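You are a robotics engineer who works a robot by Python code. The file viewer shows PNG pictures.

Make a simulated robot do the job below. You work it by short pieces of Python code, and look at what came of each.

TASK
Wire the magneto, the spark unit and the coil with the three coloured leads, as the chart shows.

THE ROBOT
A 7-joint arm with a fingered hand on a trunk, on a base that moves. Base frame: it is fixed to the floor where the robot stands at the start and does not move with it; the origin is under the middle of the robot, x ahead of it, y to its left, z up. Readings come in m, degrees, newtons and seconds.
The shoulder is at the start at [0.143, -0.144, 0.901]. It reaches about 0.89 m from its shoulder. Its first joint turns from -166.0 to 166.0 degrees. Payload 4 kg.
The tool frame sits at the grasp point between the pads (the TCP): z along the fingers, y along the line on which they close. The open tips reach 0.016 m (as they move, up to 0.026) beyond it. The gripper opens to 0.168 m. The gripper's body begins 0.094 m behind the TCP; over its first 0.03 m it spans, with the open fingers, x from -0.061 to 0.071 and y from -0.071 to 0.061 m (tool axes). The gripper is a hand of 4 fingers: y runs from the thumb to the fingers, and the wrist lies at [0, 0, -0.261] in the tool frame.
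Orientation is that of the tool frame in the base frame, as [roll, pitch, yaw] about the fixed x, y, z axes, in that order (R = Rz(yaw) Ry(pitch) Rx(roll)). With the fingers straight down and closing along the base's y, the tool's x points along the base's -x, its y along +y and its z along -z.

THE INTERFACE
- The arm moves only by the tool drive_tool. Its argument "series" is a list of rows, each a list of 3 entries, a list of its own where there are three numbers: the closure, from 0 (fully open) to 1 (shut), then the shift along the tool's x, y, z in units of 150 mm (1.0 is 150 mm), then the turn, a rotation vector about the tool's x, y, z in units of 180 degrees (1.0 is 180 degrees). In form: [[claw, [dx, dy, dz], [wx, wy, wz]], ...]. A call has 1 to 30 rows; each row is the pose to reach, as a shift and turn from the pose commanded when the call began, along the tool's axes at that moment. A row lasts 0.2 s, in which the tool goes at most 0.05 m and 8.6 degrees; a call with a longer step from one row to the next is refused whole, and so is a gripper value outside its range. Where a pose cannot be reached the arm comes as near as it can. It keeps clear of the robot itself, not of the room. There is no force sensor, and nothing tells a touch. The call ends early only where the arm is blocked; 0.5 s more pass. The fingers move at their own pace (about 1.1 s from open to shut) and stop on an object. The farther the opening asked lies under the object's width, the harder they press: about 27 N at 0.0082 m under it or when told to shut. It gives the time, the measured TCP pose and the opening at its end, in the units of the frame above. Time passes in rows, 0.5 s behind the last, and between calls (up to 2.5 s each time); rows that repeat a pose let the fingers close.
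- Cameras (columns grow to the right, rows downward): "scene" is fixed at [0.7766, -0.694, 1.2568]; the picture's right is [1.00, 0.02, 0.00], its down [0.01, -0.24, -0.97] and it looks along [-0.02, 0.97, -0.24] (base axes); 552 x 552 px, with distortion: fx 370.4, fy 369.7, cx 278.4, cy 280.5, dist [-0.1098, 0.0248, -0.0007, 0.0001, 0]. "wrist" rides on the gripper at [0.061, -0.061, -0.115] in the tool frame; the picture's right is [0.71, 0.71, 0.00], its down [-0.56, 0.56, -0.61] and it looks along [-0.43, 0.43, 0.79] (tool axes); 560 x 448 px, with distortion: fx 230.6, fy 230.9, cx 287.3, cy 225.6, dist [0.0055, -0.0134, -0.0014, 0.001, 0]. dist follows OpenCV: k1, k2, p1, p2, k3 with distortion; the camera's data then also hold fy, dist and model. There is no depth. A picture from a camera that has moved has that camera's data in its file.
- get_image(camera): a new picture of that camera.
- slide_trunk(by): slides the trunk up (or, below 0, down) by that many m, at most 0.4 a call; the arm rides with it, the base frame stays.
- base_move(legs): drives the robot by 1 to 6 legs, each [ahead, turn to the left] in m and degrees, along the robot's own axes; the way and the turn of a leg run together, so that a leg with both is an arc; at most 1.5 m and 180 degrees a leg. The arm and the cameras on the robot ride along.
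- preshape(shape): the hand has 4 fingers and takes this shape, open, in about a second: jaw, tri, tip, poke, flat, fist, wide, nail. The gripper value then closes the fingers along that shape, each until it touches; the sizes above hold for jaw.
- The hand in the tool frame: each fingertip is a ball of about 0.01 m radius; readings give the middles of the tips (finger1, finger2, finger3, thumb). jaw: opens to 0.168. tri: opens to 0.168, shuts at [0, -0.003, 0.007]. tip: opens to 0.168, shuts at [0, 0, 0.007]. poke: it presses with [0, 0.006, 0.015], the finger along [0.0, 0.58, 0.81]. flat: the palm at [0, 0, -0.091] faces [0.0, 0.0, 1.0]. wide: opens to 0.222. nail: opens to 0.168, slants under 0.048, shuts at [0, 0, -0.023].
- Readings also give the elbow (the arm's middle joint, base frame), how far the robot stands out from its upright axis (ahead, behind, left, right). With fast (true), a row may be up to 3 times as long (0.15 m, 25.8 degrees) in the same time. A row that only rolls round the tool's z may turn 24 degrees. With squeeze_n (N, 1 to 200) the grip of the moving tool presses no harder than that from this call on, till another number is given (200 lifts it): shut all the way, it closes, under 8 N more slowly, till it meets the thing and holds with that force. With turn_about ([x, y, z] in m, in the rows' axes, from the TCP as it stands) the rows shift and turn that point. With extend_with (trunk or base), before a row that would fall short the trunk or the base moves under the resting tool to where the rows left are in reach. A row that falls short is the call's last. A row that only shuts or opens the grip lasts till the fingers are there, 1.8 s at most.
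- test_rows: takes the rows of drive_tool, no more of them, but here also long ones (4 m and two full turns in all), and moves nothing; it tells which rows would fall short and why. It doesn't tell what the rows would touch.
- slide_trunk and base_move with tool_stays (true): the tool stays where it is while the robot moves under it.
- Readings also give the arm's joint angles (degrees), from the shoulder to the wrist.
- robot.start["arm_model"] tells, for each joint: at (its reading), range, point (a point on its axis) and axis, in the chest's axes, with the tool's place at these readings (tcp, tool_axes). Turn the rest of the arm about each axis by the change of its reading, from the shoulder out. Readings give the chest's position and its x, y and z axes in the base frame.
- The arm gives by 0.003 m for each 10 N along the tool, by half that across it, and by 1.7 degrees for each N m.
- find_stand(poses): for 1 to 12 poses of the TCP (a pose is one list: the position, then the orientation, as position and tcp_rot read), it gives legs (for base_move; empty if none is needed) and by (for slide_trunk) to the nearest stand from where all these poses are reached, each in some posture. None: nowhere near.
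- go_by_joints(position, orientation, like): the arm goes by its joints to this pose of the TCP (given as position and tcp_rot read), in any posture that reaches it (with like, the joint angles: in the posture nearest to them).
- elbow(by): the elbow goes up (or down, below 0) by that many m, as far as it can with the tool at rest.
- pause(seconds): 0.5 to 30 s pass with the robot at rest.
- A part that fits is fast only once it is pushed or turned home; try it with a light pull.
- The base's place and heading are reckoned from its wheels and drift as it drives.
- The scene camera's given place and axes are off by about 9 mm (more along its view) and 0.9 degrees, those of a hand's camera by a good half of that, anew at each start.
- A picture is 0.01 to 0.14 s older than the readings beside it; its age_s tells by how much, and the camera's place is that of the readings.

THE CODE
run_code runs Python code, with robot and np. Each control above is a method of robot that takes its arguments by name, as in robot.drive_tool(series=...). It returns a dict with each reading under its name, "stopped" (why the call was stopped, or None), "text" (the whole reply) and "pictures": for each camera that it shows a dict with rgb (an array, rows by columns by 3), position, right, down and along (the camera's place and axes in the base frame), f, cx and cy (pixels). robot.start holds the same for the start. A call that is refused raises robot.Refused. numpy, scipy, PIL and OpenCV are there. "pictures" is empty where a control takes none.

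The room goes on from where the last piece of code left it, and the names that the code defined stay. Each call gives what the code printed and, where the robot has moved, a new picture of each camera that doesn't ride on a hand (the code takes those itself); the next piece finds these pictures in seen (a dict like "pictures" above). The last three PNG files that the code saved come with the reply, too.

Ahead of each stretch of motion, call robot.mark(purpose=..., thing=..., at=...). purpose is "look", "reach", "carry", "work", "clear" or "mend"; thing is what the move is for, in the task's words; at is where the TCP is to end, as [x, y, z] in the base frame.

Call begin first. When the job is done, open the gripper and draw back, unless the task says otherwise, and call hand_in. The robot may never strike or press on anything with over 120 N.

Request:
begin()

```text
The code runs in /workdir/runs/start0.
clock: 0.0
position: [0.3822, -0.064, 1.019]
tcp_rot: [179.9, -0.1, 180.0]
width: 0.1678
shape: jaw
fingertips: [[0.0937, 0.0001, 0.0076], [-0.0001, 0.0929, 0.0071], [-0.093, 0.0006, 0.0071], [0.0001, -0.0926, 0.0077]]
joint angles: [60.2, -71.5, -15.7, 105.4, -26.2, 90.0, -52.5]
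elbow: [0.1106, -0.1526, 1.2445]
trunk travel left (down, up): [-0.465, 0.125]
robot x, y, heading: [0.001, -0.0017, 0.1]
stands out: [0.487, 0.255, 0.267, 0.267]
chest position: [0.0067, 0.0, 0.982]
chest axes: [[1.0, 0.0, -0.0074], [0.0, 1.0, 0.0], [0.0074, 0.0, 1.0]]
at 0 s; pictures: scene
```

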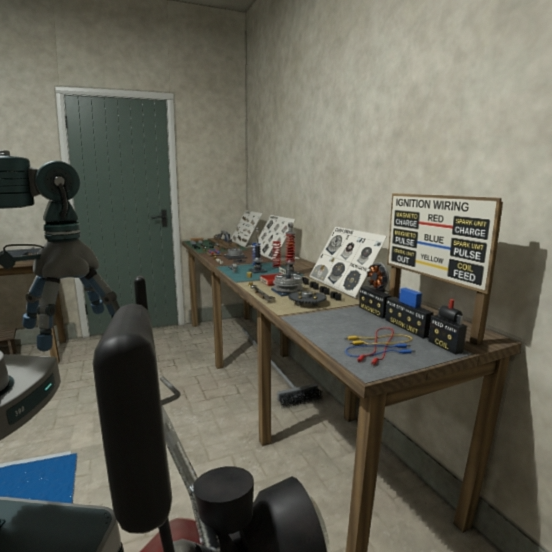

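```python
import json
from PIL import Image
s=robot.start
for k,v in s.items():
    if k!='pictures': print(k, v)
print(s['pictures'].keys())
for c,p in s['pictures'].items():
    print(c,{k:v for k,v in p.items() if k!='rgb'})
r=robot.get_image(camera='scene'); p=r['pictures']['scene']
im=Image.fromarray(p['rgb'])
im.crop((330,180,530,400)).resize((1000,1100),Image.LANCZOS).save('a.png')
r=robot.get_image(camera='wrist'); p=r['pictures']['wrist']
print({k:v for k,v in p.items() if k!='rgb'})
Image.fromarray(p['rgb']).resize((1120,896),Image.LANCZOS).save('b.png')
```

```text
stopped None
text clock: 0.0
position: [0.3822, -0.064, 1.019]
tcp_rot: [179.9, -0.1, 180.0]
width: 0.1678
shape: jaw
fingertips: [[0.0937, 0.0001, 0.0076], [-0.0001, 0.0929, 0.0071], [-0.093, 0.0006, 0.0071], [0.0001, -0.0926, 0.0077]]
joint angles: [60.2, -71.5, -15.7, 105.4, -26.2, 90.0, -52.5]
elbow: [0.1106, -0.1526, 1.2445]
trunk travel left (down, up): [-0.465, 0.125]
robot x, y, heading: [0.001, -0.0017, 0.1]
stands out: [0.487, 0.255, 0.267, 0.267]
chest position: [0.0067, 0.0, 0.982]
chest axes: [[1.0, 0.0, -0.0074], [0.0, 1.0, 0.0], [0.0074, 0.0, 1.0]]
clock 0.0
position [0.3822, -0.064, 1.019]
tcp_rot [179.9, -0.1, 180.0]
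width 0.1678
shape jaw
fingertips [[0.0937, 0.0001, 0.0076], [-0.0001, 0.0929, 0.0071], [-0.093, 0.0006, 0.0071], [0.0001, -0.0926, 0.0077]]
joint angles [60.2, -71.5, -15.7, 105.4, -26.2, 90.0, -52.5]
elbow [0.1106, -0.1526, 1.2445]
trunk travel left (down, up) [-0.465, 0.125]
robot x, y, heading [0.001, -0.0017, 0.1]
stands out [0.487, 0.255, 0.267, 0.267]
chest position [0.0067, 0.0, 0.982]
chest axes [[1.0, 0.0, -0.0074], [0.0, 1.0, 0.0], [0.0074, 0.0, 1.0]]
arm_model {'at': [60.24, -71.49, -15.73, 105.39, -26.22, 90.0, -52.54], 'range': [[-164.0, 164.0], [-135.0, 135.0], [-84.0, 118.0], [2.0, 147.0], [-84.0, 84.0], [-115.0, 115.0], [-172.0, 172.0]], 'point': [[0.0539, 0.0, -0.1608], [0.1357, -0.1441, -0.0802], [0.1351, -0.1441, -0.0003], [0.0974, -0.1512, 0.2616], [0.3044, -0.11, 0.3003], [0.3638, -0.0644, 0.3012], [0.3647, -0.0644, 0.2312]], 'axis': [[0.0074, 0.0, -1.0], [0.0074, 0.0, -1.0], [-0.195, 0.9808, -0.0015], [-0.195, 0.9808, -0.0015], [0.0132, 0.0011, -0.9999], [-0.6082, 0.7938, -0.0072], [0.0133, 0.0012, -0.9999]], 'slides': [False, False, False, False, False, False, False], 'tcp': [0.3673, -0.0641, 0.0404], 'tool_axes': [[-0.9999, 0.0, -0.0133], [0.0, 1.0, 0.0012], [0.0133, 0.0012, -0.9999]]}
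dict_keys(['scene', 'wrist'])
scene {'position': array([ 0.7766, -0.694 ,  1.2568]), 'right': array([0.9998, 0.0221, 0.    ]), 'down': array([ 0.0053, -0.2391, -0.971 ]), 'along': array([-0.0214,  0.9707, -0.2391]), 'f': 370.4, 'cx': 278.4, 'cy': 280.5, 'fy': 369.7, 'dist': array([-1.098e-01,  2.480e-02, -7.000e-04,  1.000e-04,  0.000e+00]), 'model': 'radial', 'age_s': 0.02}
wrist {'position': array([ 0.3213, -0.1249,  1.1336]), 'right': array([-0.7071,  0.7071,  0.0013]), 'down': array([0.5582, 0.5571, 0.6148]), 'along': array([ 0.434 ,  0.4355, -0.7887]), 'f': 230.6, 'cx': 287.3, 'cy': 225.6, 'fy': 230.9, 'dist': array([ 0.0055, -0.0134, -0.0014,  0.001 ,  0.    ]), 'model': 'radial', 'age_s': 0.039}
{'position': array([ 0.3213, -0.1249,  1.1336]), 'right': array([-0.7071,  0.7071,  0.0013]), 'down': array([0.5582, 0.5571, 0.6148]), 'along': array([ 0.434 ,  0.4355, -0.7887]), 'f': 230.6, 'cx': 287.3, 'cy': 225.6, 'fy': 230.9, 'dist': array([ 0.0055, -0.0134, -0.0014,  0.001 ,  0.    ]), 'model': 'radial', 'age_s': 0.039}
at 0 s; pictures: a.png, b.png
```

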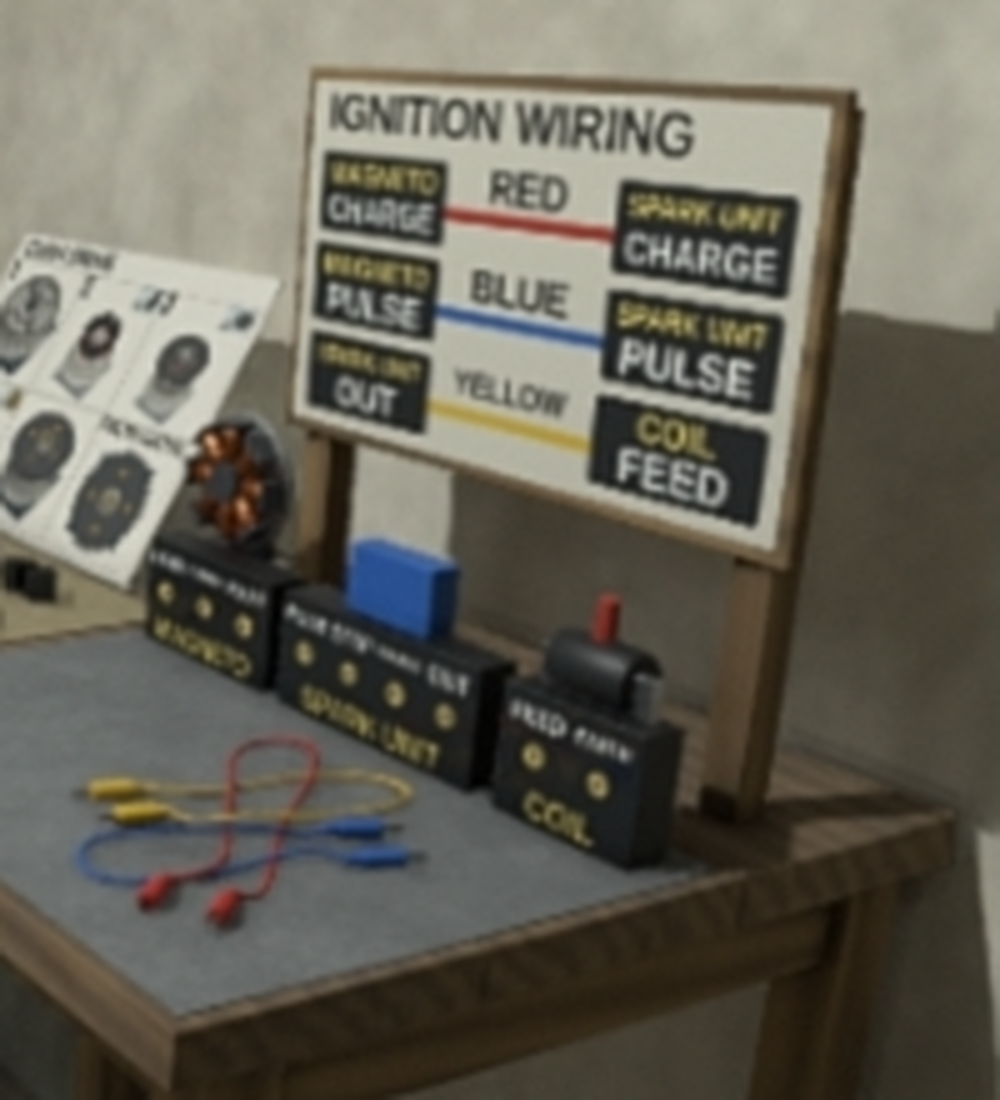

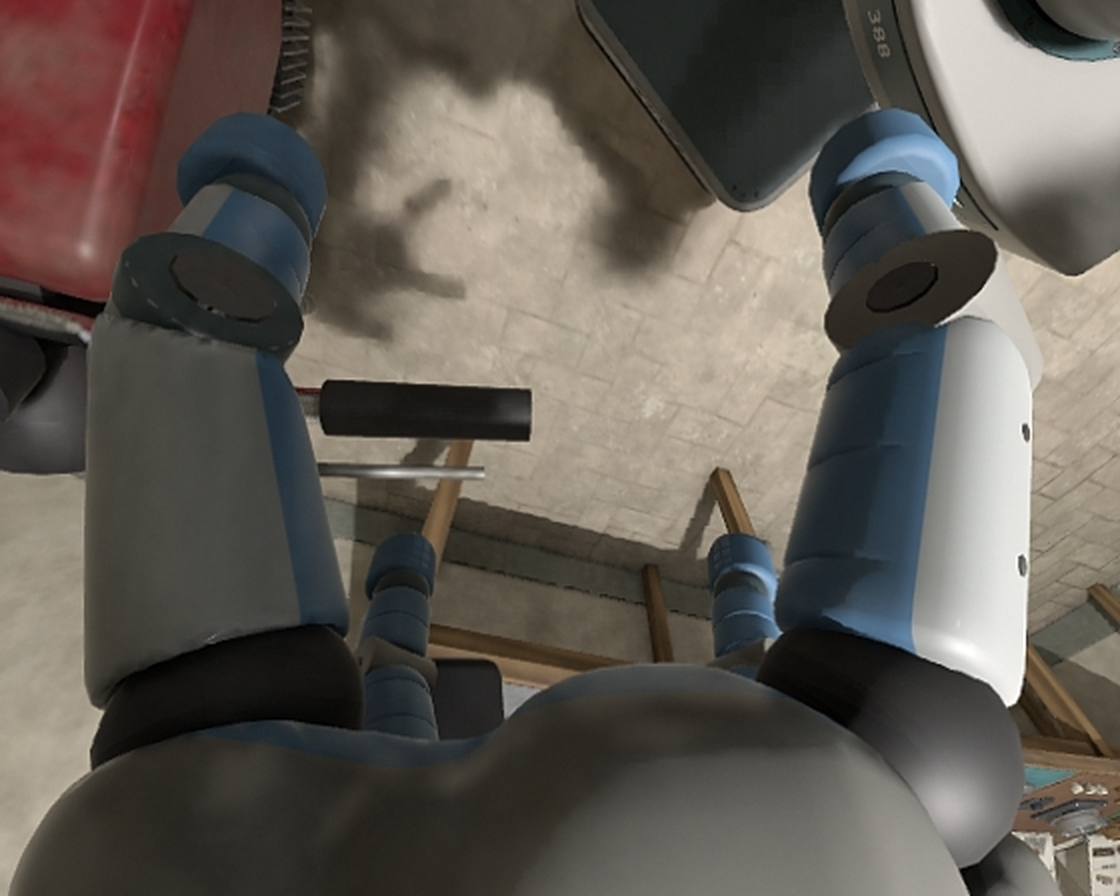

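```python
import cv2
from scipy.spatial.transform import Rotation as Rot
np.set_printoptions(precision=4,suppress=True,linewidth=160)
def Kof(p): return np.array([[p['f'],0,p['cx']],[0,p.get('fy',p['f']),p['cy']],[0,0,1.]])
def Rof(p): return np.array([p['right'],p['down'],p['along']]).T
def ray(p,uv):
    n=cv2.undistortPointsIter(np.array([[uv]],float),Kof(p),np.array(p['dist'],float),None,None,(3,100,1e-9))[0,0]
    d=Rof(p)@np.array([n[0],n[1],1.]); return d/np.linalg.norm(d)
def onz(p,uv,z):
    d=ray(p,uv); o=np.array(p['position']); return o+d*(z-o[2])/d[2]
def onplane(p,uv,p0,n):
    d=ray(p,uv); o=np.array(p['position']); return o+d*((np.array(p0)-o)@n)/(d@n)
def proj(p,X):
    X=np.atleast_2d(np.array(X,float)); c=(X-np.array(p['position']))@np.linalg.inv(Rof(p)).T
    uv,_=cv2.projectPoints(c,np.zeros(3),np.zeros(3),Kof(p),np.array(p['dist'],float)); return uv[:,0]
def tri(obs):
    A=np.zeros((3,3));b=np.zeros(3)
    for p,uv in obs:
        d=ray(p,uv);M=np.eye(3)-np.outer(d,d);A+=M;b+=M@np.array(p['position'])
    X=np.linalg.solve(A,b)
    return X,[np.round(proj(p,X)[0]-uv,1) for p,uv in obs]
from PIL import ImageDraw
def zoom(p,box,sc,name,marks=None,grid=0,gamma=1.0):
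    a=p['rgb'] if isinstance(p,dict) else p
    if gamma!=1: a=(255*(a/255.)**gamma).astype(np.uint8)
    x0,y0,x1,y1=box
    im=Image.fromarray(a).crop(box).resize((int((x1-x0)*sc),int((y1-y0)*sc)),Image.BICUBIC)
    d=ImageDraw.Draw(im)
    if grid:
        for x in range(-(-x0//grid)*grid,x1,grid):
            X=(x-x0+.5)*sc; d.line([(X,0),(X,8)],fill=(0,255,0)); d.text((X+2,8),str(x),fill=(0,255,0))
            for y in range(-(-y0//grid)*grid,y1,grid):
                Y=(y-y0+.5)*sc; d.ellipse([X-1,Y-1,X+1,Y+1],fill=(0,255,0))
        for y in range(-(-y0//grid)*grid,y1,grid):
            Y=(y-y0+.5)*sc; d.line([(0,Y),(8,Y)],fill=(0,255,0)); d.text((10,Y-4),str(y),fill=(0,255,0))
    if marks is not None:
        for u,v in marks:
            X=(u-x0+.5)*sc;Y=(v-y0+.5)*sc
            d.line([(X-5,Y),(X+5,Y)],fill=(255,0,255));d.line([(X,Y-5),(X,Y+5)],fill=(255,0,255))
    im.save(name)
S0=robot.get_image(camera='scene')['pictures']['scene']
W0=robot.get_image(camera='wrist')['pictures']['wrist']
zoom(S0,(0,0,552,552),2.2,'a.png',grid=50,gamma=0.75)
zoom(S0,(230,270,552,552),4,'b.png',grid=20,gamma=0.75)
for uv in [(265,444),(466,529),(219,368),(196,326)]: print(uv,onz(S0,uv,0))
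```

```text
(265, 444) [0.6728 0.9023 0.    ]
(466, 529) [1.4809 0.3816 0.    ]
(219, 368) [ 0.2911  1.7335 -0.    ]
(196, 326) [-0.0792  2.5783  0.    ]
at 0 s; pictures: a.png, b.png
```

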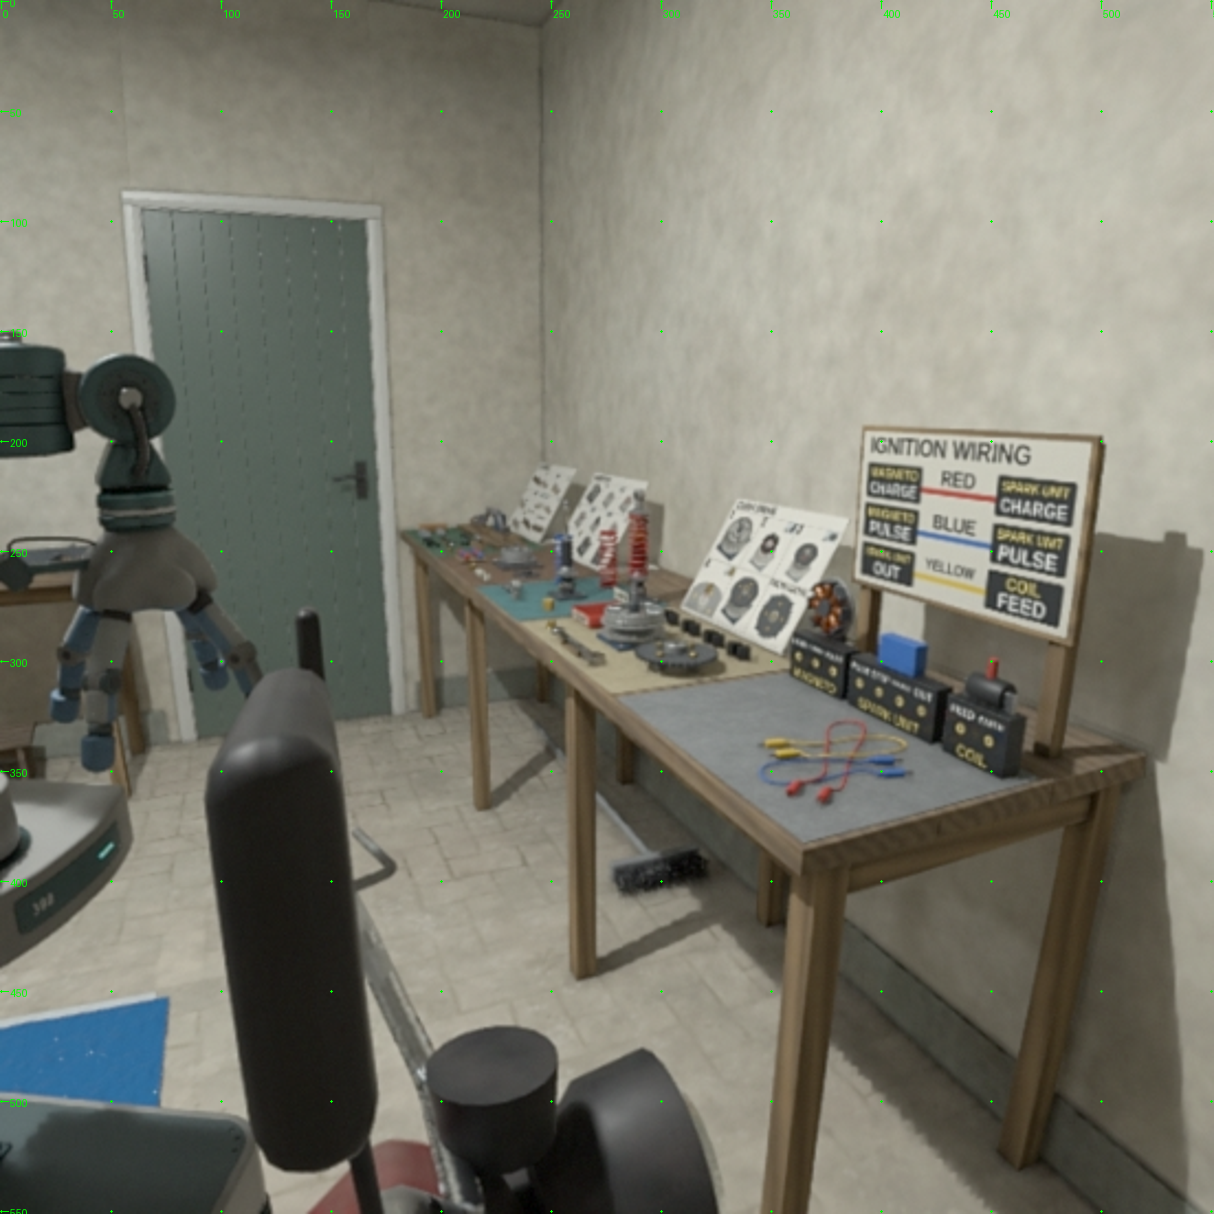

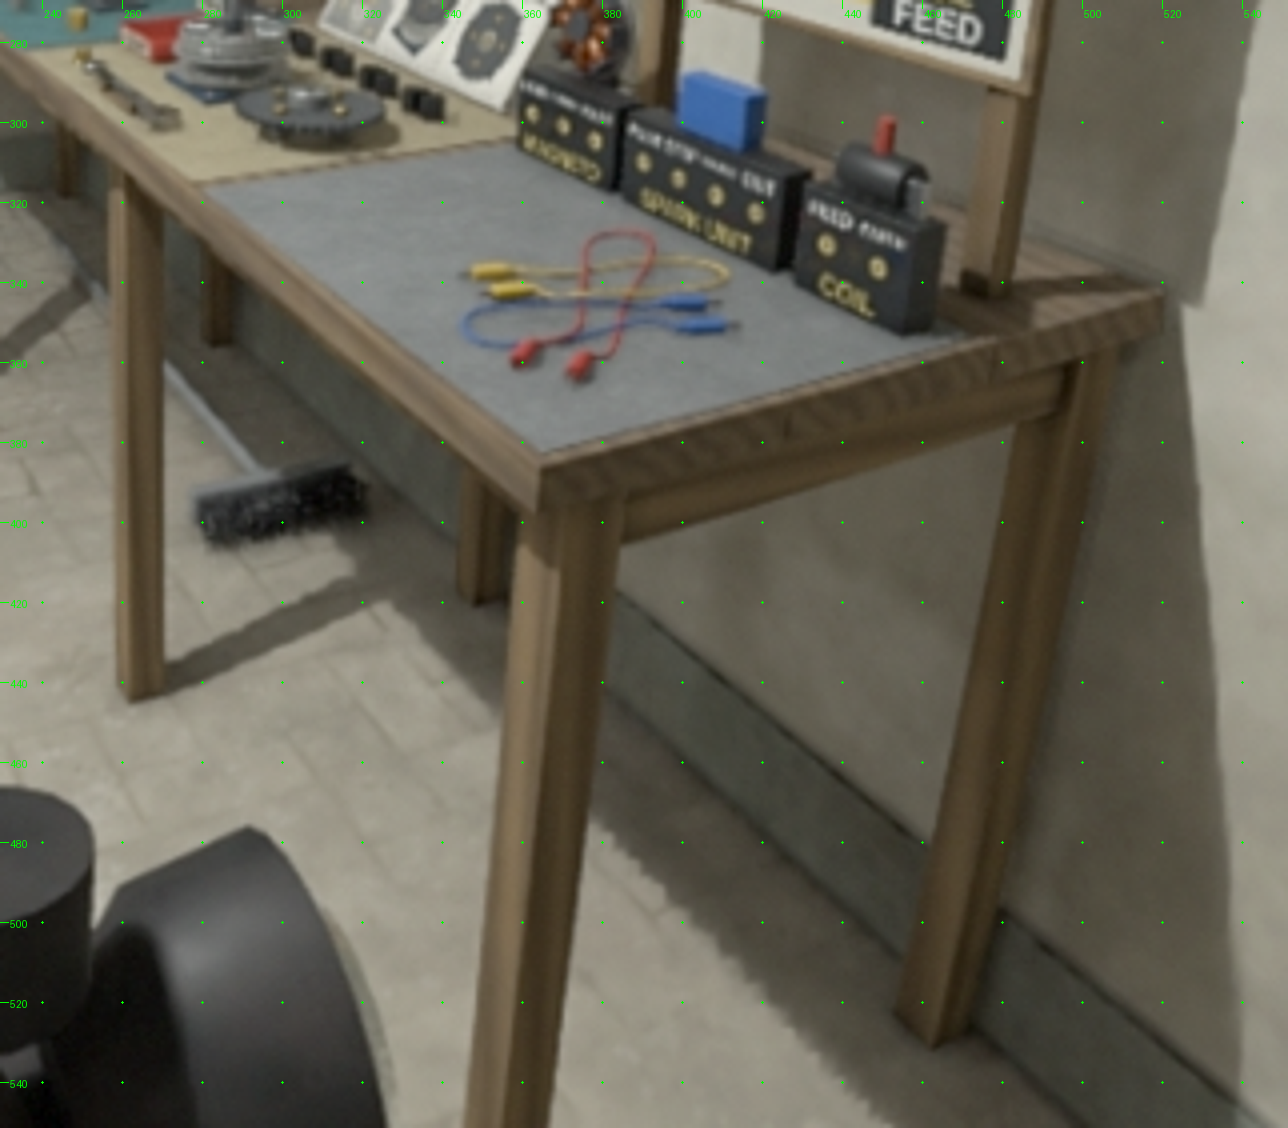

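```python
n=np.array([.909,.417,0]); 
p0=onz(S0,(262,444.5),0); print(p0, onz(S0,(463,531),0))
for off in (0,0.02,0.04):
    print(off,onplane(S0,(364,384),p0-off*n,n),onplane(S0,(270,314),p0-off*n,n))
for zt in (0.78,0.8,0.85):
    print('zt',zt)
    for nm,uv in dict(c=(364,384),backc=(520,342),matfl=(279,315),far=(183,243),coilr=(455,352.5),coill=(428,340),spr=(424,336),spl=(385,319.5),mgr=(383,316),mgl=(358,306),y1=(352,337),y2=(356,342),b1=(402,345),b2=(406,350),r1=(361,357),r2=(374,360)).items():
        print('  ',nm,onz(S0,uv,zt))
# handlebar grip
print(tri([(S0,(140,277)),(W0,(265,206))]))
print(tri([(S0,(163,378)),(W0,(242,236))]))
```

```text
[0.6577 0.898  0.    ] [1.4652 0.3732 0.    ]
0 [0.9845 0.1856 0.7577] [0.7085 0.7874 0.7458]
0.02 [0.977  0.1539 0.7757] [0.7109 0.734  0.7642]
0.04 [0.9696 0.1223 0.7937] [0.7134 0.6807 0.7826]
zt 0.78
   c [0.9753 0.1464 0.78  ]
   backc [1.5514 0.4057 0.78  ]
   matfl [0.7487 0.6771 0.78  ]
   far [-0.1836  2.6796  0.78  ]
   coilr [1.2935 0.3314 0.78  ]
   coill [1.245  0.4303 0.78  ]
   spr [1.244 0.465 0.78 ]
   spl [1.1522 0.6301 0.78  ]
   mgr [1.1546 0.6703 0.78  ]
   mgl [1.08   0.7977 0.78  ]
   y1 [0.9968 0.4573 0.78  ]
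   y2 [1.0027 0.4153 0.78  ]
   b1 [1.1458 0.3908 0.78  ]
   b2 [1.1469 0.3526 0.78  ]
   r1 [0.9976 0.3041 0.78  ]
   r2 [1.0317 0.284  0.78  ]
zt 0.8
   c [0.9669 0.1111 0.8   ]
   backc [1.5189 0.3595 0.8   ]
   matfl [0.7499 0.6195 0.8   ]
   far [-0.1434  2.5381  0.8   ]
   coilr [1.2719 0.2884 0.8   ]
   coill [1.2254 0.3832 0.8   ]
   spr [1.2244 0.4164 0.8   ]
   spl [1.1364 0.5746 0.8   ]
   mgr [1.1387 0.6131 0.8   ]
   mgl [1.0673 0.7351 0.8   ]
   y1 [0.9876 0.409  0.8   ]
   y2 [0.9932 0.3688 0.8   ]
   b1 [1.1303 0.3453 0.8   ]
   b2 [1.1314 0.3087 0.8   ]
   r1 [0.9884 0.2622 0.8   ]
   r2 [1.021 0.243 0.8  ]
zt 0.85
   c [0.9461 0.023  0.85  ]
   backc [1.4377 0.2442 0.85  ]
   matfl [0.7528 0.4758 0.85  ]
   far [-0.0427  2.1843  0.85  ]
   coilr [1.2176 0.1809 0.85  ]
   coill [1.1763 0.2653 0.85  ]
   spr [1.1754 0.2949 0.85  ]
   spl [1.097  0.4357 0.85  ]
   mgr [1.0991 0.47   0.85  ]
   mgl [1.0355 0.5787 0.85  ]
   y1 [0.9645 0.2883 0.85  ]
   y2 [0.9695 0.2525 0.85  ]
   b1 [1.0916 0.2315 0.85  ]
   b2 [1.0925 0.1989 0.85  ]
   r1 [0.9652 0.1576 0.85  ]
   r2 [0.9942 0.1404 0.85  ]
(array([ 0.4406, -0.0467,  1.0536]), [array([-31.6,  24.9]), array([-22.7, 114. ])])
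(array([ 0.5219, -0.0168,  0.8794]), [array([-0.3,  0.3]), array([0. , 0.6])])
at 0 s; pictures: none, as the robot has not moved
```

```python
print(tri([(S0,(20,410)),(W0,(440,17))]))
print(tri([(S0,(110,512)),(W0,(373,103))]))
print(tri([(S0,(57,362)),(W0,(537,136))]))
AM=robot.start['arm_model']
Q0=np.array(AM['at']);QR=np.array(AM['range']);PT=np.array(AM['point']);AX=np.array(AM['axis']);AX/=np.linalg.norm(AX,axis=1)[:,None]
TCP0=np.array(AM['tcp']);TA0=np.array(AM['tool_axes']).T
def fk(q,all=False):
    R=np.eye(3);t=np.zeros(3);pts=[]
    for i in range(7):
        pts.append(R@PT[i]+t)
        Ri=Rot.from_rotvec(AX[i]*np.radians(q[i]-Q0[i])).as_matrix()
        t=t+R@(PT[i]-Ri@PT[i]);R=R@Ri
    if all: return R@TCP0+t,R@TA0,np.array(pts)
    return R@TCP0+t,R@TA0
from scipy.optimize import least_squares
def ik(p,R,q0,w=0.0005):
    def f(q):
        pp,RR=fk(q)
        return np.r_[(pp-p)*10,Rot.from_matrix(RR@R.T).as_rotvec()*2,w*(q-q0)/10]
    s=least_squares(f,np.clip(q0,QR[:,0]+3.01,QR[:,1]-3.01),bounds=(QR[:,0]+3,QR[:,1]-3))
    pp,RR=fk(s.x)
    return s.x,np.linalg.norm(pp-p),np.degrees(Rot.from_matrix(RR@R.T).magnitude())
print(fk(Q0,True))
zoom(S0,(330,270,480,380),8,'a.png',grid=10,gamma=0.8)
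zoom(S0,(0,140,140,370),5,'b.png',grid=20,gamma=0.7)
```

```text
(array([ 0.1811, -0.0221,  0.7877]), [array([-0.1,  0. ]), array([-0.1,  0.3])])
(array([0.2264, 0.1815, 0.2839]), [array([ 0.4, -0.2]), array([ 0.1, -0.4])])
(array([0.1384, 0.1982, 0.7985]), [array([ 0.2, -0.1]), array([ 0.2, -0.4])])
(array([ 0.3673, -0.0641,  0.0404]), array([[-0.9999,  0.    ,  0.0133],
       [ 0.    ,  1.    ,  0.0012],
       [-0.0133,  0.0012, -0.9999]]), array([[ 0.0539,  0.    , -0.1608],
       [ 0.1357, -0.1441, -0.0802],
       [ 0.1351, -0.1441, -0.0003],
       [ 0.0974, -0.1512,  0.2616],
       [ 0.3044, -0.11  ,  0.3003],
       [ 0.3638, -0.0644,  0.3012],
       [ 0.3647, -0.0644,  0.2312]]))
at 0 s; pictures: a.png, b.png
```

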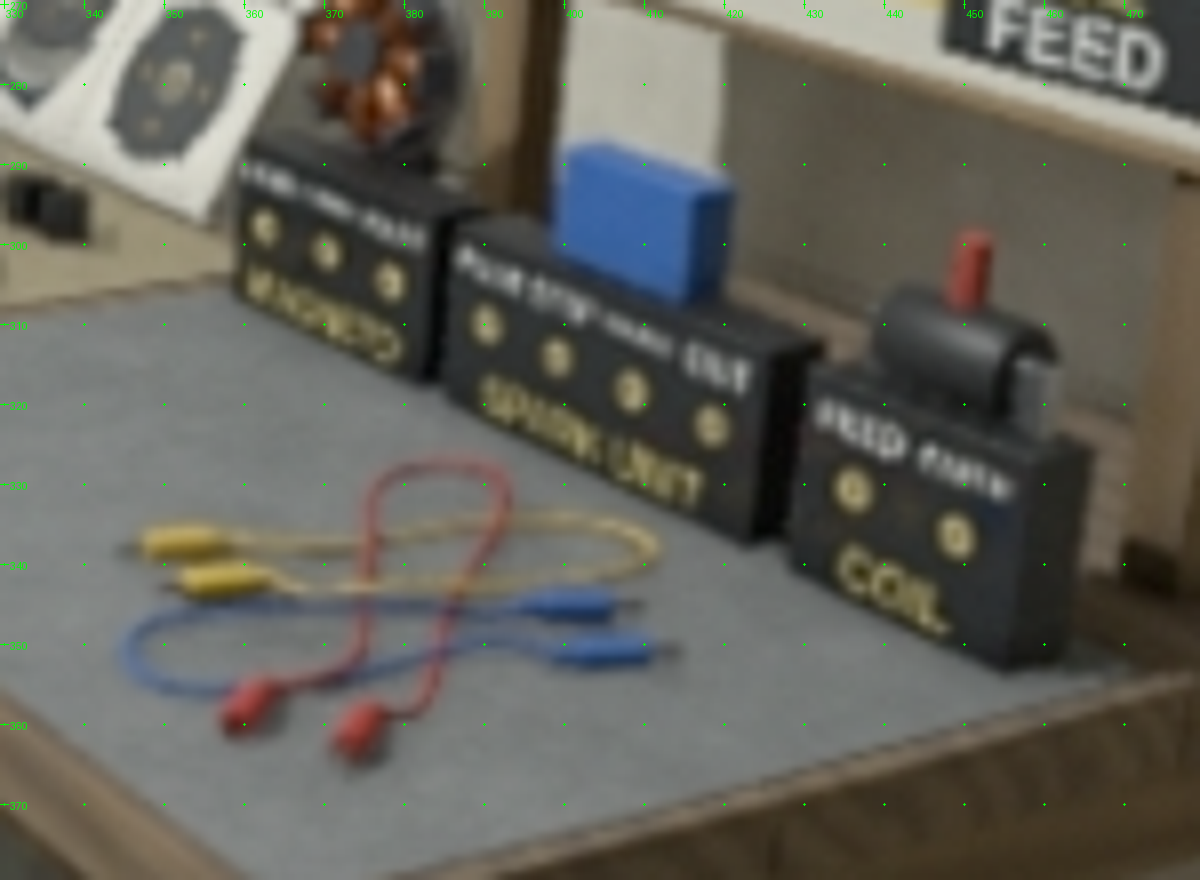

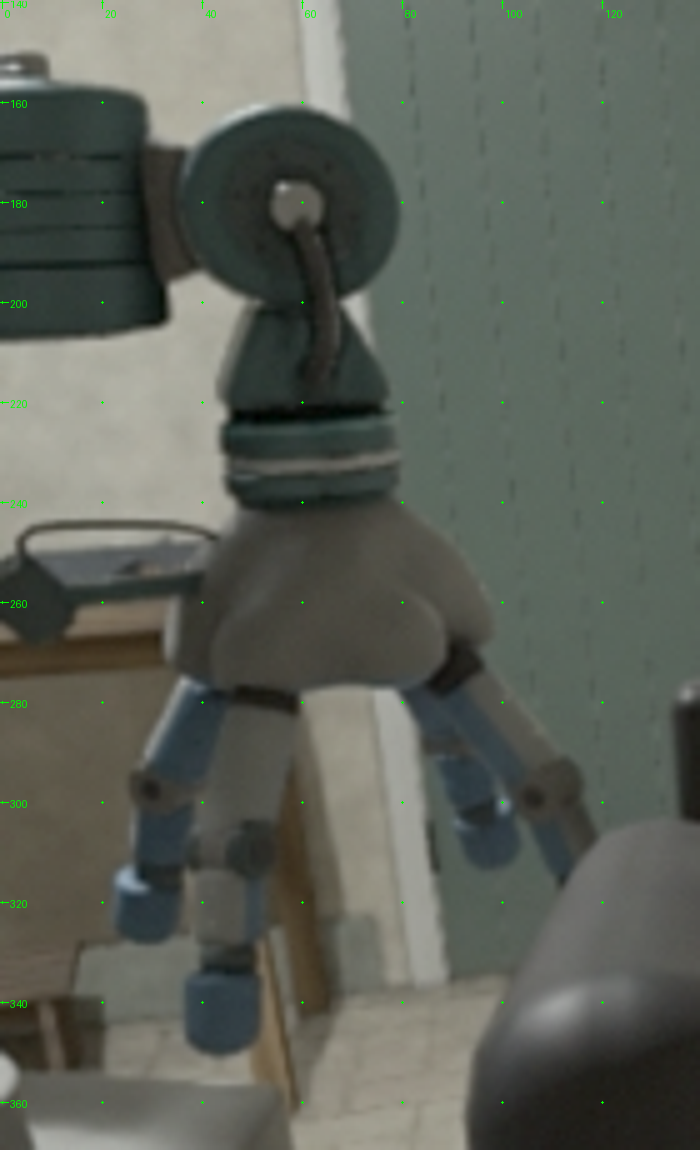

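```python
zoom(W0,(160,200,560,448),3,'a.png',grid=20,gamma=0.8)
print('leg',onz(W0,(360,234),0),onz(W0,(232,220),0),onz(W0,(325,283),0), onz(S0,(348,420),0))
print(proj(S0,[0.3213,-0.1249,1.1336]))
for z in (0.76,0.775,0.79):
    print(z,proj(W0,[onz(S0,(364,384),z),onz(S0,(279,317),z),onz(S0,(240,287),z),onz(S0,(183,243),z)]))
```

```text
leg [0.6643 0.8793 0.    ] [1.1535 0.231  0.    ] [1.1369 1.105  0.    ] [1.1298 1.1158 0.    ]
[[ 16.2723 269.2263]]
0.76 [[206.2585 325.6415]
 [366.11   355.0241]
 [471.7167 372.4737]
 [628.5653 377.1593]]
0.775 [[198.4546 326.3914]
 [360.3471 355.8487]
 [467.2753 373.3753]
 [628.0541 378.407 ]]
0.79 [[190.0448 327.1956]
 [354.1436 356.7341]
 [462.4882 374.3389]
 [627.4621 379.7381]]
at 0 s; pictures: a.png
```

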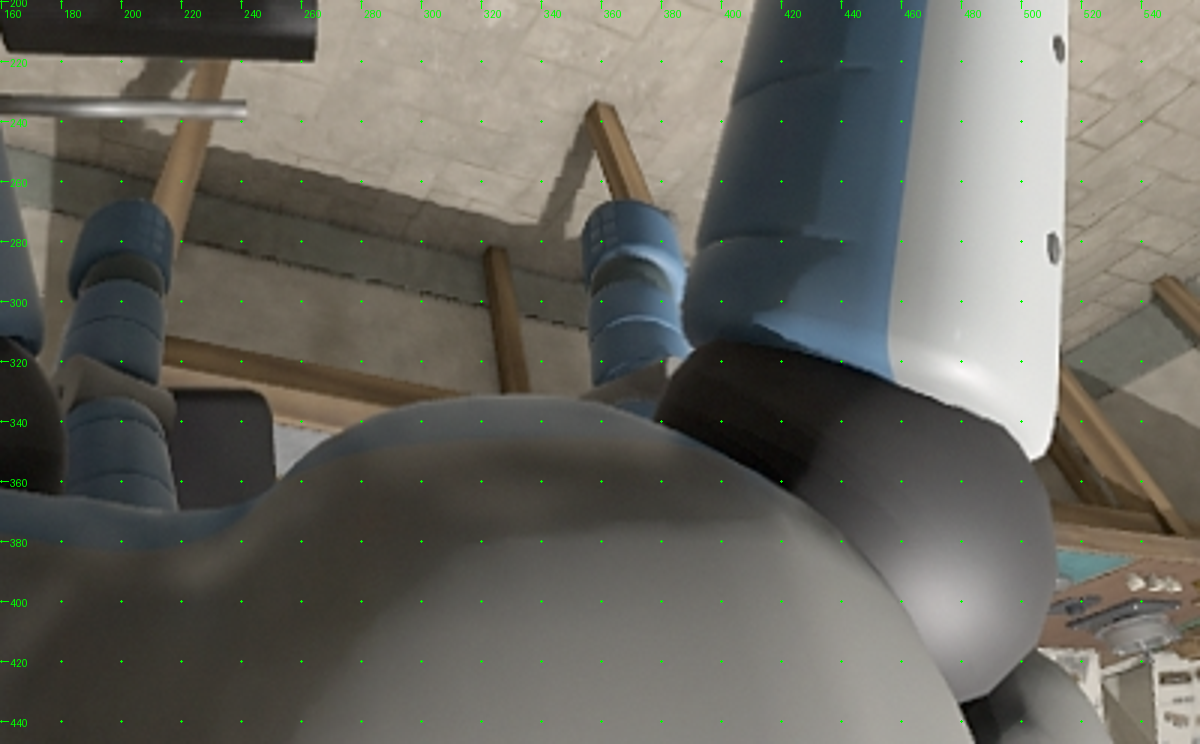

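```python
mir,res=tri([(S0,(140,277)),(W0,(249,333))]);print(mir,res)
grip=onz(W0,(265,206),0.89);print(grip)
C=np.array([0.977,0.154,0.]);YAW=np.radians(24.4)
N=np.array([np.cos(YAW),np.sin(YAW),0]);T=np.array([-np.sin(YAW),np.cos(YAW),0]);Z=np.array([0,0,1.])
def ab(X): X=np.array(X)-C; return np.array([X@N,X@T,X[2]])
def xyz(a,b,z): return C+a*N+b*T+z*Z
print(ab(mir),ab(grip),ab([0.5219,-0.0168,0.88]))
def sim(legs,st=(0.001,-0.0017,0.1)):
    x,y,h=st;h=np.radians(h);P=[]
    for d,t in legs:
        for i in range(100):
            h+=np.radians(t)/200;x+=d/100*np.cos(h);y+=d/100*np.sin(h);h+=np.radians(t)/200;P.append((x,y,h))
    return np.array(P)
goal=xyz(-0.32,0.40,0);print(goal)
def f(v):
    P=sim([(0.10,v[0]),(v[1],24.4-0.1-v[0])]);return P[-1,:2]-goal[:2]
v=least_squares(f,[48,0.5]).x;print(v)
legs=[(0.10,v[0]),(v[1],24.3-v[0])]
P=sim(legs)
for nm,o in (('grip',grip),('lever',np.array([0.5219,-0.0168])),('mir',mir)):
    d=np.hypot(P[:,0]-o[0],P[:,1]-o[1]); hx=P[:,0]+.382*np.cos(P[:,2])+.064*np.sin(P[:,2]);hy=P[:,1]+.382*np.sin(P[:,2])-.064*np.cos(P[:,2])
    print(nm,d.min(),np.hypot(hx-o[0],hy-o[1])[[0,5,10,20,40]],np.hypot(hx-o[0],hy-o[1]).min())
for p in P[::20]: print(ab([p[0],p[1],0]),np.degrees(p[2])-24.4)
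```

```text
[ 0.4793 -0.0091  1.0663] [array([-5. , 13.5]), array([-1.6, 41.4])]
[ 0.4531 -0.0323  0.89  ]
[-0.5206  0.057   1.0663] [-0.554   0.0468  0.89  ] [-0.485   0.0325  0.88  ]
[0.5203 0.3861 0.    ]
[52.5884  0.5591]
grip 0.3188034850112779 [0.0744 0.0622 0.055  0.062  0.1243] 0.05402114752702363
lever 0.34994490941603174 [0.1443 0.1326 0.1237 0.1163 0.1461] 0.11633327832392873
mir 0.31787208614878215 [0.1082 0.0939 0.0824 0.0732 0.1136] 0.07311728860393836
[-0.9522  0.261   0.    ] -23.774116246922233
[-0.9333  0.2546  0.    ] -13.256441185366912
[-0.9135  0.2519  0.    ] -2.738766123811576
[-0.8936  0.2527  0.    ] 7.778908937743758
[-0.8741  0.2573  0.    ] 18.296583999299088
[-0.8517  0.2674  0.    ] 28.005491554698892
[-0.7506  0.3149  0.    ] 22.34781649314361
[-0.6452  0.3523  0.    ] 16.69014143158833
[-0.5367  0.3791  0.    ] 11.032466370033049
[-0.4261  0.395   0.    ] 5.374791308477768
at 0 s; pictures: none, as the robot has not moved
```

```python
def Rz(d): return Rot.from_euler('z',d,degrees=True).as_matrix()
RD=np.diag([-1.,1,-1])
def Rhand(yaw,tilt=0):
    # plug direction = tool (-x+y)/sqrt2 at base yaw; tilt: fingers swing forward
    return Rz(yaw)@Rot.from_euler('y',-tilt,degrees=True).as_matrix()@Rz(-45)@RD
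ZT=0.775
for nm,uv in dict(y1=(352,337.3),y2=(357,342),b1=(401.5,345),b2=(405,350.5),r1=(360.5,357.5),r2=(374,360.5)).items(): print(nm,ab(onz(S0,uv,ZT+.0065)))
pf=onz(S0,(455,353),ZT);print(ab(pf),ab(onz(S0,(423,337),ZT)),ab(onz(S0,(382,316.5),ZT)),ab(onz(S0,(358.5,306),ZT)))
for nm,uv in dict(m1=(362.5,298),m2=(370,301),m3=(378.3,304.5),s1=(390.3,310),s2=(399,314),s3=(408.5,318),s4=(418.5,322.5),c1=(436,330.3),c2=(449,336),top=(456,327),stator=(375,263),blue=(414,293),chart=(484,292)).items(): print(nm,ab(onplane(S0,uv,pf,N)))
def chk(sa,sb,dz=0):
    o=xyz(sa,sb,0);Rb=Rz(24.4);ch=o+Rb@np.array([0.0067,0,0.982+dz]);Rc=Rb@np.array([[1,0,0.0074],[0,1,0],[-0.0074,0,1]])
    for nm,a,b,z,y in [('r1',0.10,0.14,.795,-140),('r2',0.12,0.12,.795,-140),('y1',0.17,0.27,.795,155),('b2',.22,.12,.795,-25),('m2',.32,.47,.84,0),('s3',.32,.25,.84,0),('c1',.32,.11,.84,0)]:
        q0=Q0.copy();q0[6]=-7-y
        q,e,er=ik(Rc.T@(xyz(a,b,z)-ch),Rc.T@Rhand(24.4+y),q0);print(nm,np.round(q),round(e,4),round(er,2))
chk(-0.32,0.40)
```

```text
y1 [0.1398 0.2628 0.7815]
y2 [0.1322 0.2231 0.7815]
b1 [0.2476 0.144  0.7815]
b2 [0.229  0.1066 0.7815]
r1 [0.0756 0.1234 0.7815]
r2 [0.0995 0.0907 0.7815]
[0.368  0.0357 0.775 ] [0.3714 0.1767 0.775 ] [0.3771 0.4051 0.775 ] [0.3711 0.5557 0.775 ]
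m1 [0.368  0.5267 0.8189]
m2 [0.368  0.4753 0.8202]
m3 [0.368  0.4217 0.8208]
s1 [0.368  0.3494 0.82  ]
s2 [0.368  0.3006 0.8194]
s3 [0.368  0.2506 0.8201]
s4 [0.368  0.201  0.8198]
c1 [0.368  0.1211 0.8197]
c2 [0.368  0.0669 0.8199]
top [0.368  0.0452 0.8573]
stator [0.368  0.4588 0.98  ]
blue [0.368  0.2355 0.9158]
chart [ 0.368  -0.0336  0.9879]
r1 [ 81. -64.  17. 115.  -0.  48.  79.] 0.0 0.0
r2 [ 80. -61.  21. 109.  -0.  50.  77.] 0.0 0.0
y1 [ 121. -116.   74.   16.  -57.   90. -148.] 0.0 0.0
b2 [ 69. -52.  34.  88.  -0.  58. -37.] 0.0 0.0
m2 [ 33. -53.  38.  73.  -0.  70. -25.] 0.0 0.0
s3 [ 49. -46.  38.  71.  -0.  70. -48.] 0.0 0.0
c1 [ 52. -33.  47.  56.  -0.  77. -63.] 0.0 0.0
at 0 s; pictures: none, as the robot has not moved
```

```python
def Rm(rpy): return Rot.from_euler('xyz',rpy,degrees=True).as_matrix()
class St: pass
st=St(); st.last=robot.start; st.p=np.array(robot.start['position']); st.R=Rm(robot.start['tcp_rot']); st.c=0.
def sync(r): st.last=r; st.p=np.array(r['position']); st.R=Rm(r['tcp_rot'])
def show(r):
    print('t',r['clock'],'stopped',r['stopped'],'pos',np.array(r['position']),'ab',ab(r['position']),'rot',r['tcp_rot'],'w',r['width'])
    print('  q',r['joint angles'],'tips',r['fingertips'])
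def rows_of(poses):
    return [[float(np.clip(c,0,1)),(st.R.T@(p-st.p)/0.15).tolist(),(Rot.from_matrix(st.R.T@R).as_rotvec()/np.pi).tolist()] for p,R,c in poses]
def drive(poses,**kw):
    rows=rows_of(poses)
    # keep rotation vectors continuous beyond 180 deg
    for i in range(1,len(rows)):
        a=np.array(rows[i-1][2]);b=np.array(rows[i][2]);nb=np.linalg.norm(b)
        if nb>0.5:
            alt=b*(nb-2)/nb
            if np.linalg.norm(alt-a)<np.linalg.norm(b-a): rows[i][2]=alt.tolist()
    r=robot.drive_tool(series=rows,**kw)
    st.p,st.R,st.c=poses[-1][0].copy(),poses[-1][1].copy(),poses[-1][2]; st.last=r
    show(r); print('  err mm',np.round((np.array(r['position'])-st.p)*1000,1),'deg',np.round(np.degrees(Rot.from_matrix(Rm(r['tcp_rot'])@st.R.T).as_rotvec()),2))
    if r['stopped']: print(r['text'])
    return r
def ease(s): return 0.5*(s-np.sin(2*np.pi*s)/(2*np.pi))+0.5*s
def line(p,R=None,c=None,vmax=0.04,wmax=8.0,n=None,frm=None):
    p0,R0,c0=frm if frm else (st.p,st.R,st.c)
    R=R0 if R is None else R; c=c0 if c is None else c; p=np.array(p,float)
    rv=Rot.from_matrix(R@R0.T).as_rotvec()
    if n is None: n=int(max(1,np.ceil(1.5*np.linalg.norm(p-p0)/vmax),np.ceil(1.5*np.degrees(np.linalg.norm(rv))/wmax)))
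    return [(p0+(p-p0)*ease(i/n),Rot.from_rotvec(rv*ease(i/n)).as_matrix()@R0,c0+(c-c0)*ease(i/n)) for i in range(1,n+1)]
PICS={}
def snap(name,cam='wrist'):
    r=robot.get_image(camera=cam);p=dict(r['pictures'][cam]);
    rd=r if 'position' in r else st.last
    p['tcp']=np.array(rd['position']);p['Rt']=Rm(rd['tcp_rot']);p['tips']=np.array(rd['fingertips']);PICS[name]=p;return p
robot.mark(purpose='reach',thing='red lead',at=xyz(0.0,0.40,1.09).tolist())
r=drive(line([0.32,0.0,1.09],Rhand(0)))
```

```text
t 2.3 stopped None pos [ 0.3209 -0.      1.0899] ab [-0.6611  0.1308  1.0899] rot [179.8, 0.0, 135.1] w 0.1678
  q [67.1, -106.1, -13.9, 89.2, -1.1, 104.2, -5.0] tips [[0.0937, 0.0001, 0.0076], [-0.0001, 0.0929, 0.0071], [-0.093, 0.0006, 0.0071], [0.0001, -0.0926, 0.0077]]
  err mm [ 0.9 -0.  -0.1] deg [ 0.14 -0.14  0.1 ]
at 2 s; pictures: scene
```

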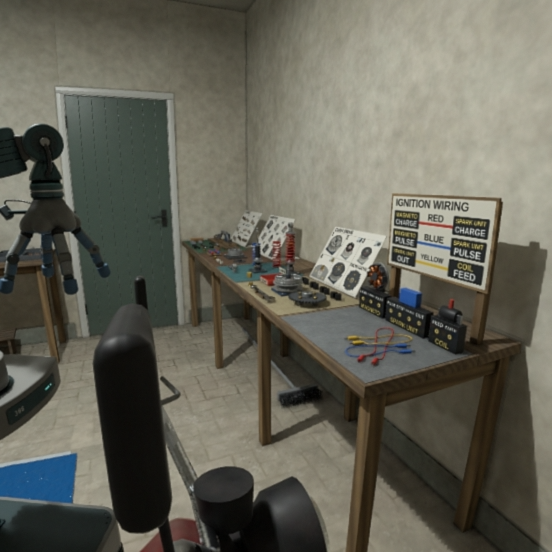

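```python
W1=snap('w1');zoom(W1,(0,0,560,448),2.2,'a.png',grid=40,gamma=0.8)
print(W1['position'])
for o in ([0.495,0.0],[0.48,0.03]):
    dm=9
    for (x,y,h) in P:
        for fx,fy in ((.386,-.066),(.386,.066),(.254,-.066)):
            dm=min(dm,np.hypot(x+fx*np.cos(h)-fy*np.sin(h)-o[0],y+fx*np.sin(h)+fy*np.cos(h)-o[1]))
    print(o,dm)
```

```text
[ 0.2343 -0.0021  1.2048]
[0.495, 0.0] 0.08189846065495518
[0.48, 0.03] 0.06158806833585278
at 2 s; pictures: a.png
```

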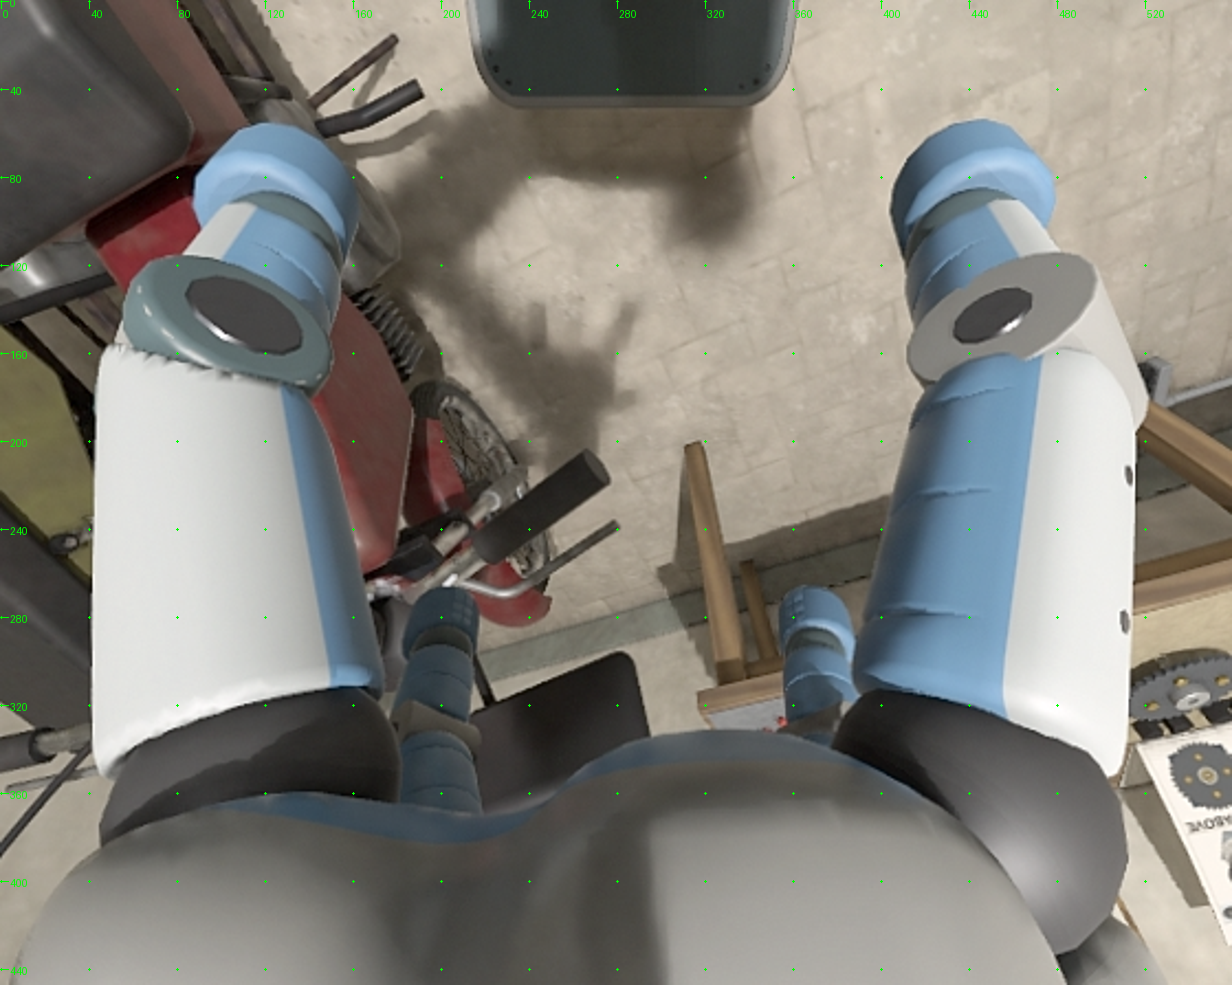

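```python
m,res=tri([(W0,(248,332)),(W1,(285,298))]);print(m,ab(m),res)
g,res=tri([(W0,(265,206)),(W1,(271,212))]);print(g,ab(g),res)
l,res=tri([(W0,(242,236)),(W1,(280,238)),(S0,(163,378))]);print(l,ab(l),res)
c,res=tri([(W1,(317,321)),(S0,(364,384))]);print(c,ab(c),res)
for o in (m,g):
    dm=9
    for (x,y,h) in P:
        for fx,fy in ((.386,-.066),(.386,.066),(.254,-.066)):
            dm=min(dm,np.hypot(x+fx*np.cos(h)-fy*np.sin(h)-o[0],y+fx*np.sin(h)+fy*np.cos(h)-o[1]))
    print(dm,np.hypot(P[:,0]-o[0],P[:,1]-o[1]).min())
print(st.last['stands out'],st.last['elbow'])
```

```text
[ 0.4933 -0.0039  1.0267] [-0.5058  0.0561  1.0267] [array([ 0., -0.]), array([-0.,  0.])]
[ 0.4587 -0.0284  0.8801] [-0.5474  0.048   0.8801] [array([-0.1,  0.2]), array([-0. , -0.1])]
[ 0.5215 -0.0151  0.8779] [-0.4847  0.0342  0.8779] [array([1.3, 0.4]), array([-0.6,  0.7]), array([-0.1,  0.6])]
[0.963  0.1025 0.7989] [-0.034  -0.0411  0.7989] [array([0.7, 1.7]), array([-0.9,  2.2])]
0.08102587074889366 0.3223380601329894
0.05375405345977398 0.31954690787512213
[0.402, 0.255, 0.267, 0.267] [0.1044, -0.1701, 1.2454]
at 2 s; pictures: none, as the robot has not moved
```

```python
goal=xyz(-0.34,0.385,0)
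def f(v):
    P=sim([(0.10,v[0]),(v[1],24.3-v[0])]);return P[-1,:2]-goal[:2]
v=least_squares(f,[48,0.5]).x;print(v)
legs=[[0.10,float(v[0])],[float(v[1]),float(24.3-v[0])]]
P=sim(legs);print(np.hypot(P[:,0]-g[0],P[:,1]-g[1]).min(),np.hypot(P[:,0]-m[0],P[:,1]-m[1]).min())
robot.mark(purpose='reach',thing='red lead',at=xyz(-0.02,0.385,1.09).tolist())
r=robot.base_move(legs=legs);print(r['text']);sync(r)
W2=snap('w2');zoom(W2,(0,0,560,448),2.2,'a.png',grid=40,gamma=0.8)
```

```text
[50.8263  0.5353]
0.3111572692975411 0.3124838404877323
clock: 7.8
position: [0.8023, 0.499, 1.0891]
tcp_rot: [179.8, 0.2, 159.6]
width: 0.1678
shape: jaw
fingertips: [[0.0937, 0.0001, 0.0076], [-0.0001, 0.0929, 0.0071], [-0.093, 0.0006, 0.0071], [0.0001, -0.0926, 0.0077]]
joint angles: [66.7, -104.8, -12.8, 88.5, -0.2, 104.1, -6.8]
elbow: [0.68, 0.259, 1.2463]
trunk travel left (down, up): [-0.465, 0.125]
robot x, y, heading: [0.5101, 0.3694, 24.4]
stands out: [0.401, 0.261, 0.267, 0.267]
chest position: [0.5103, 0.3676, 0.9811]
chest axes: [[0.9107, 0.413, 0.0001], [-0.413, 0.9107, 0.0], [-0.0001, 0.0, 1.0]]
at 8 s; pictures: scene, a.png
```

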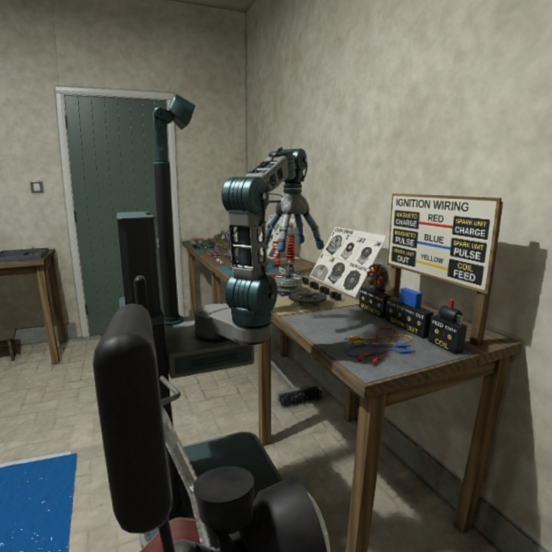

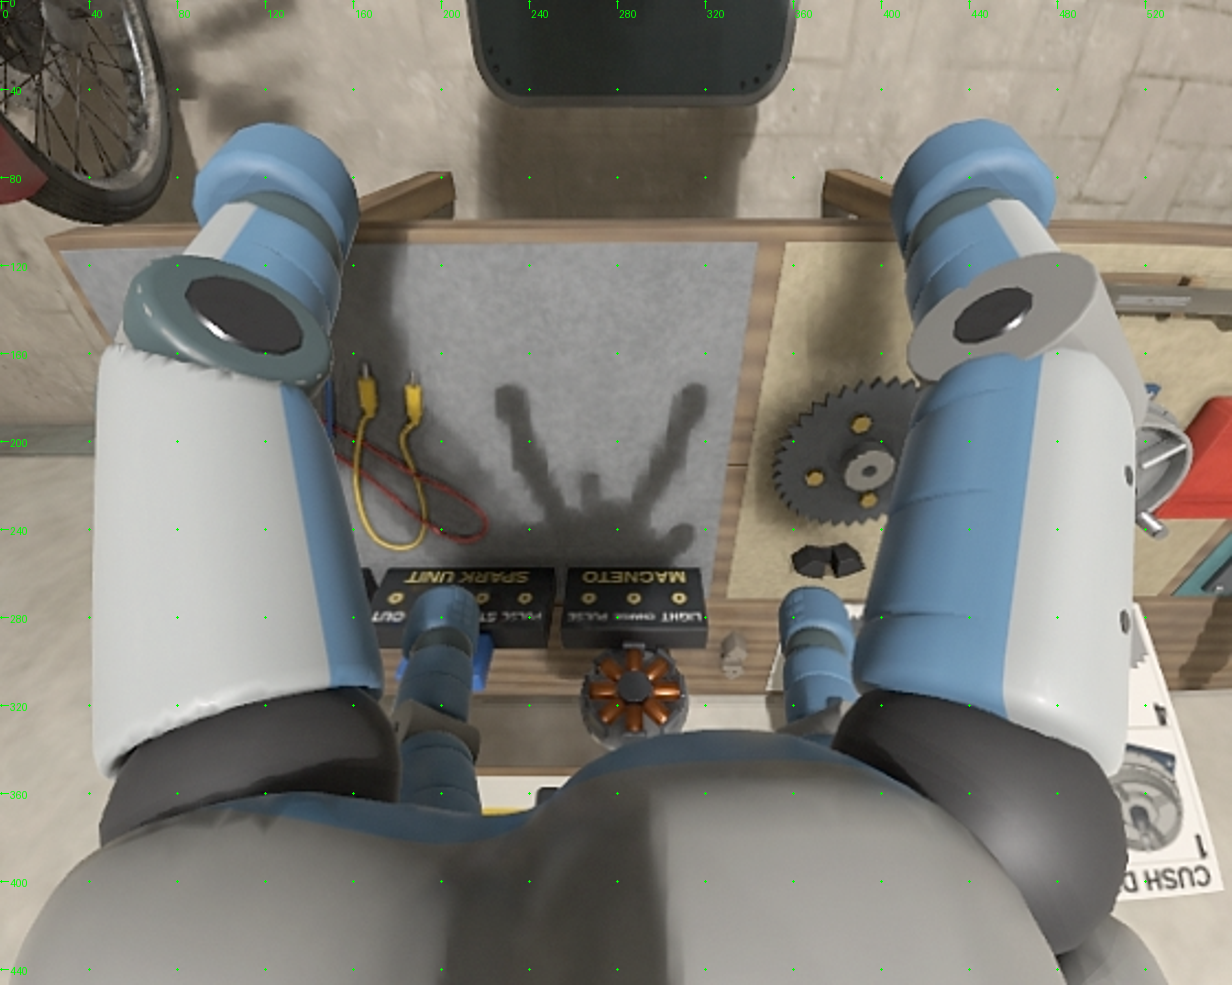

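```python
zoom(W2,(140,150,340,345),6,'a.png',grid=10,gamma=0.8)
Image.fromarray(W2['rgb'][240:345,150:340][::-1,::-1]).resize((190*6,105*6),Image.BICUBIC).save('b.png')
for nm,a,b in [('m1',(362.5,298),(308.3,271.7)),('m2',(370,301),(288,271.7)),('m3',(378.3,304.5),(267.5,271.7)),('s1',(390.3,310),(238.5,271.7)),('s4',(418.5,322.5),(179.5,271.5)),('y1',(352,337.3),(188,183)),('y2',(357,342),(166.5,180)),('corner',(364,384),(27,113))]:
    X,res=tri([(S0,a),(W2,b)]);print(nm,ab(X),res)
```

```text
m1 [0.3026 0.436  0.853 ] [array([ 0.4, -0.4]), array([ 0.2, -0.9])]
m2 [0.3029 0.3895 0.8534] [array([ 0.3, -0.3]), array([ 0.1, -0.7])]
m3 [0.3045 0.3423 0.8526] [array([ 0.2, -0.2]), array([ 0.1, -0.4])]
s1 [0.305  0.2757 0.8518] [array([ 0.2, -0.3]), array([ 0.1, -0.5])]
s4 [0.3062 0.1392 0.8508] [array([ 0.2, -0.2]), array([ 0.1, -0.4])]
y1 [0.0986 0.2016 0.8129] [array([ 0.6, -0.4]), array([ 0.3, -1.1])]
y2 [0.0916 0.1638 0.8135] [array([ 0.7, -0.5]), array([ 0.4, -1.4])]
corner [-0.0245 -0.0361  0.8017] [array([ 1.2, -0.6]), array([ 0.3, -2. ])]
at 8 s; pictures: a.png, b.png
```

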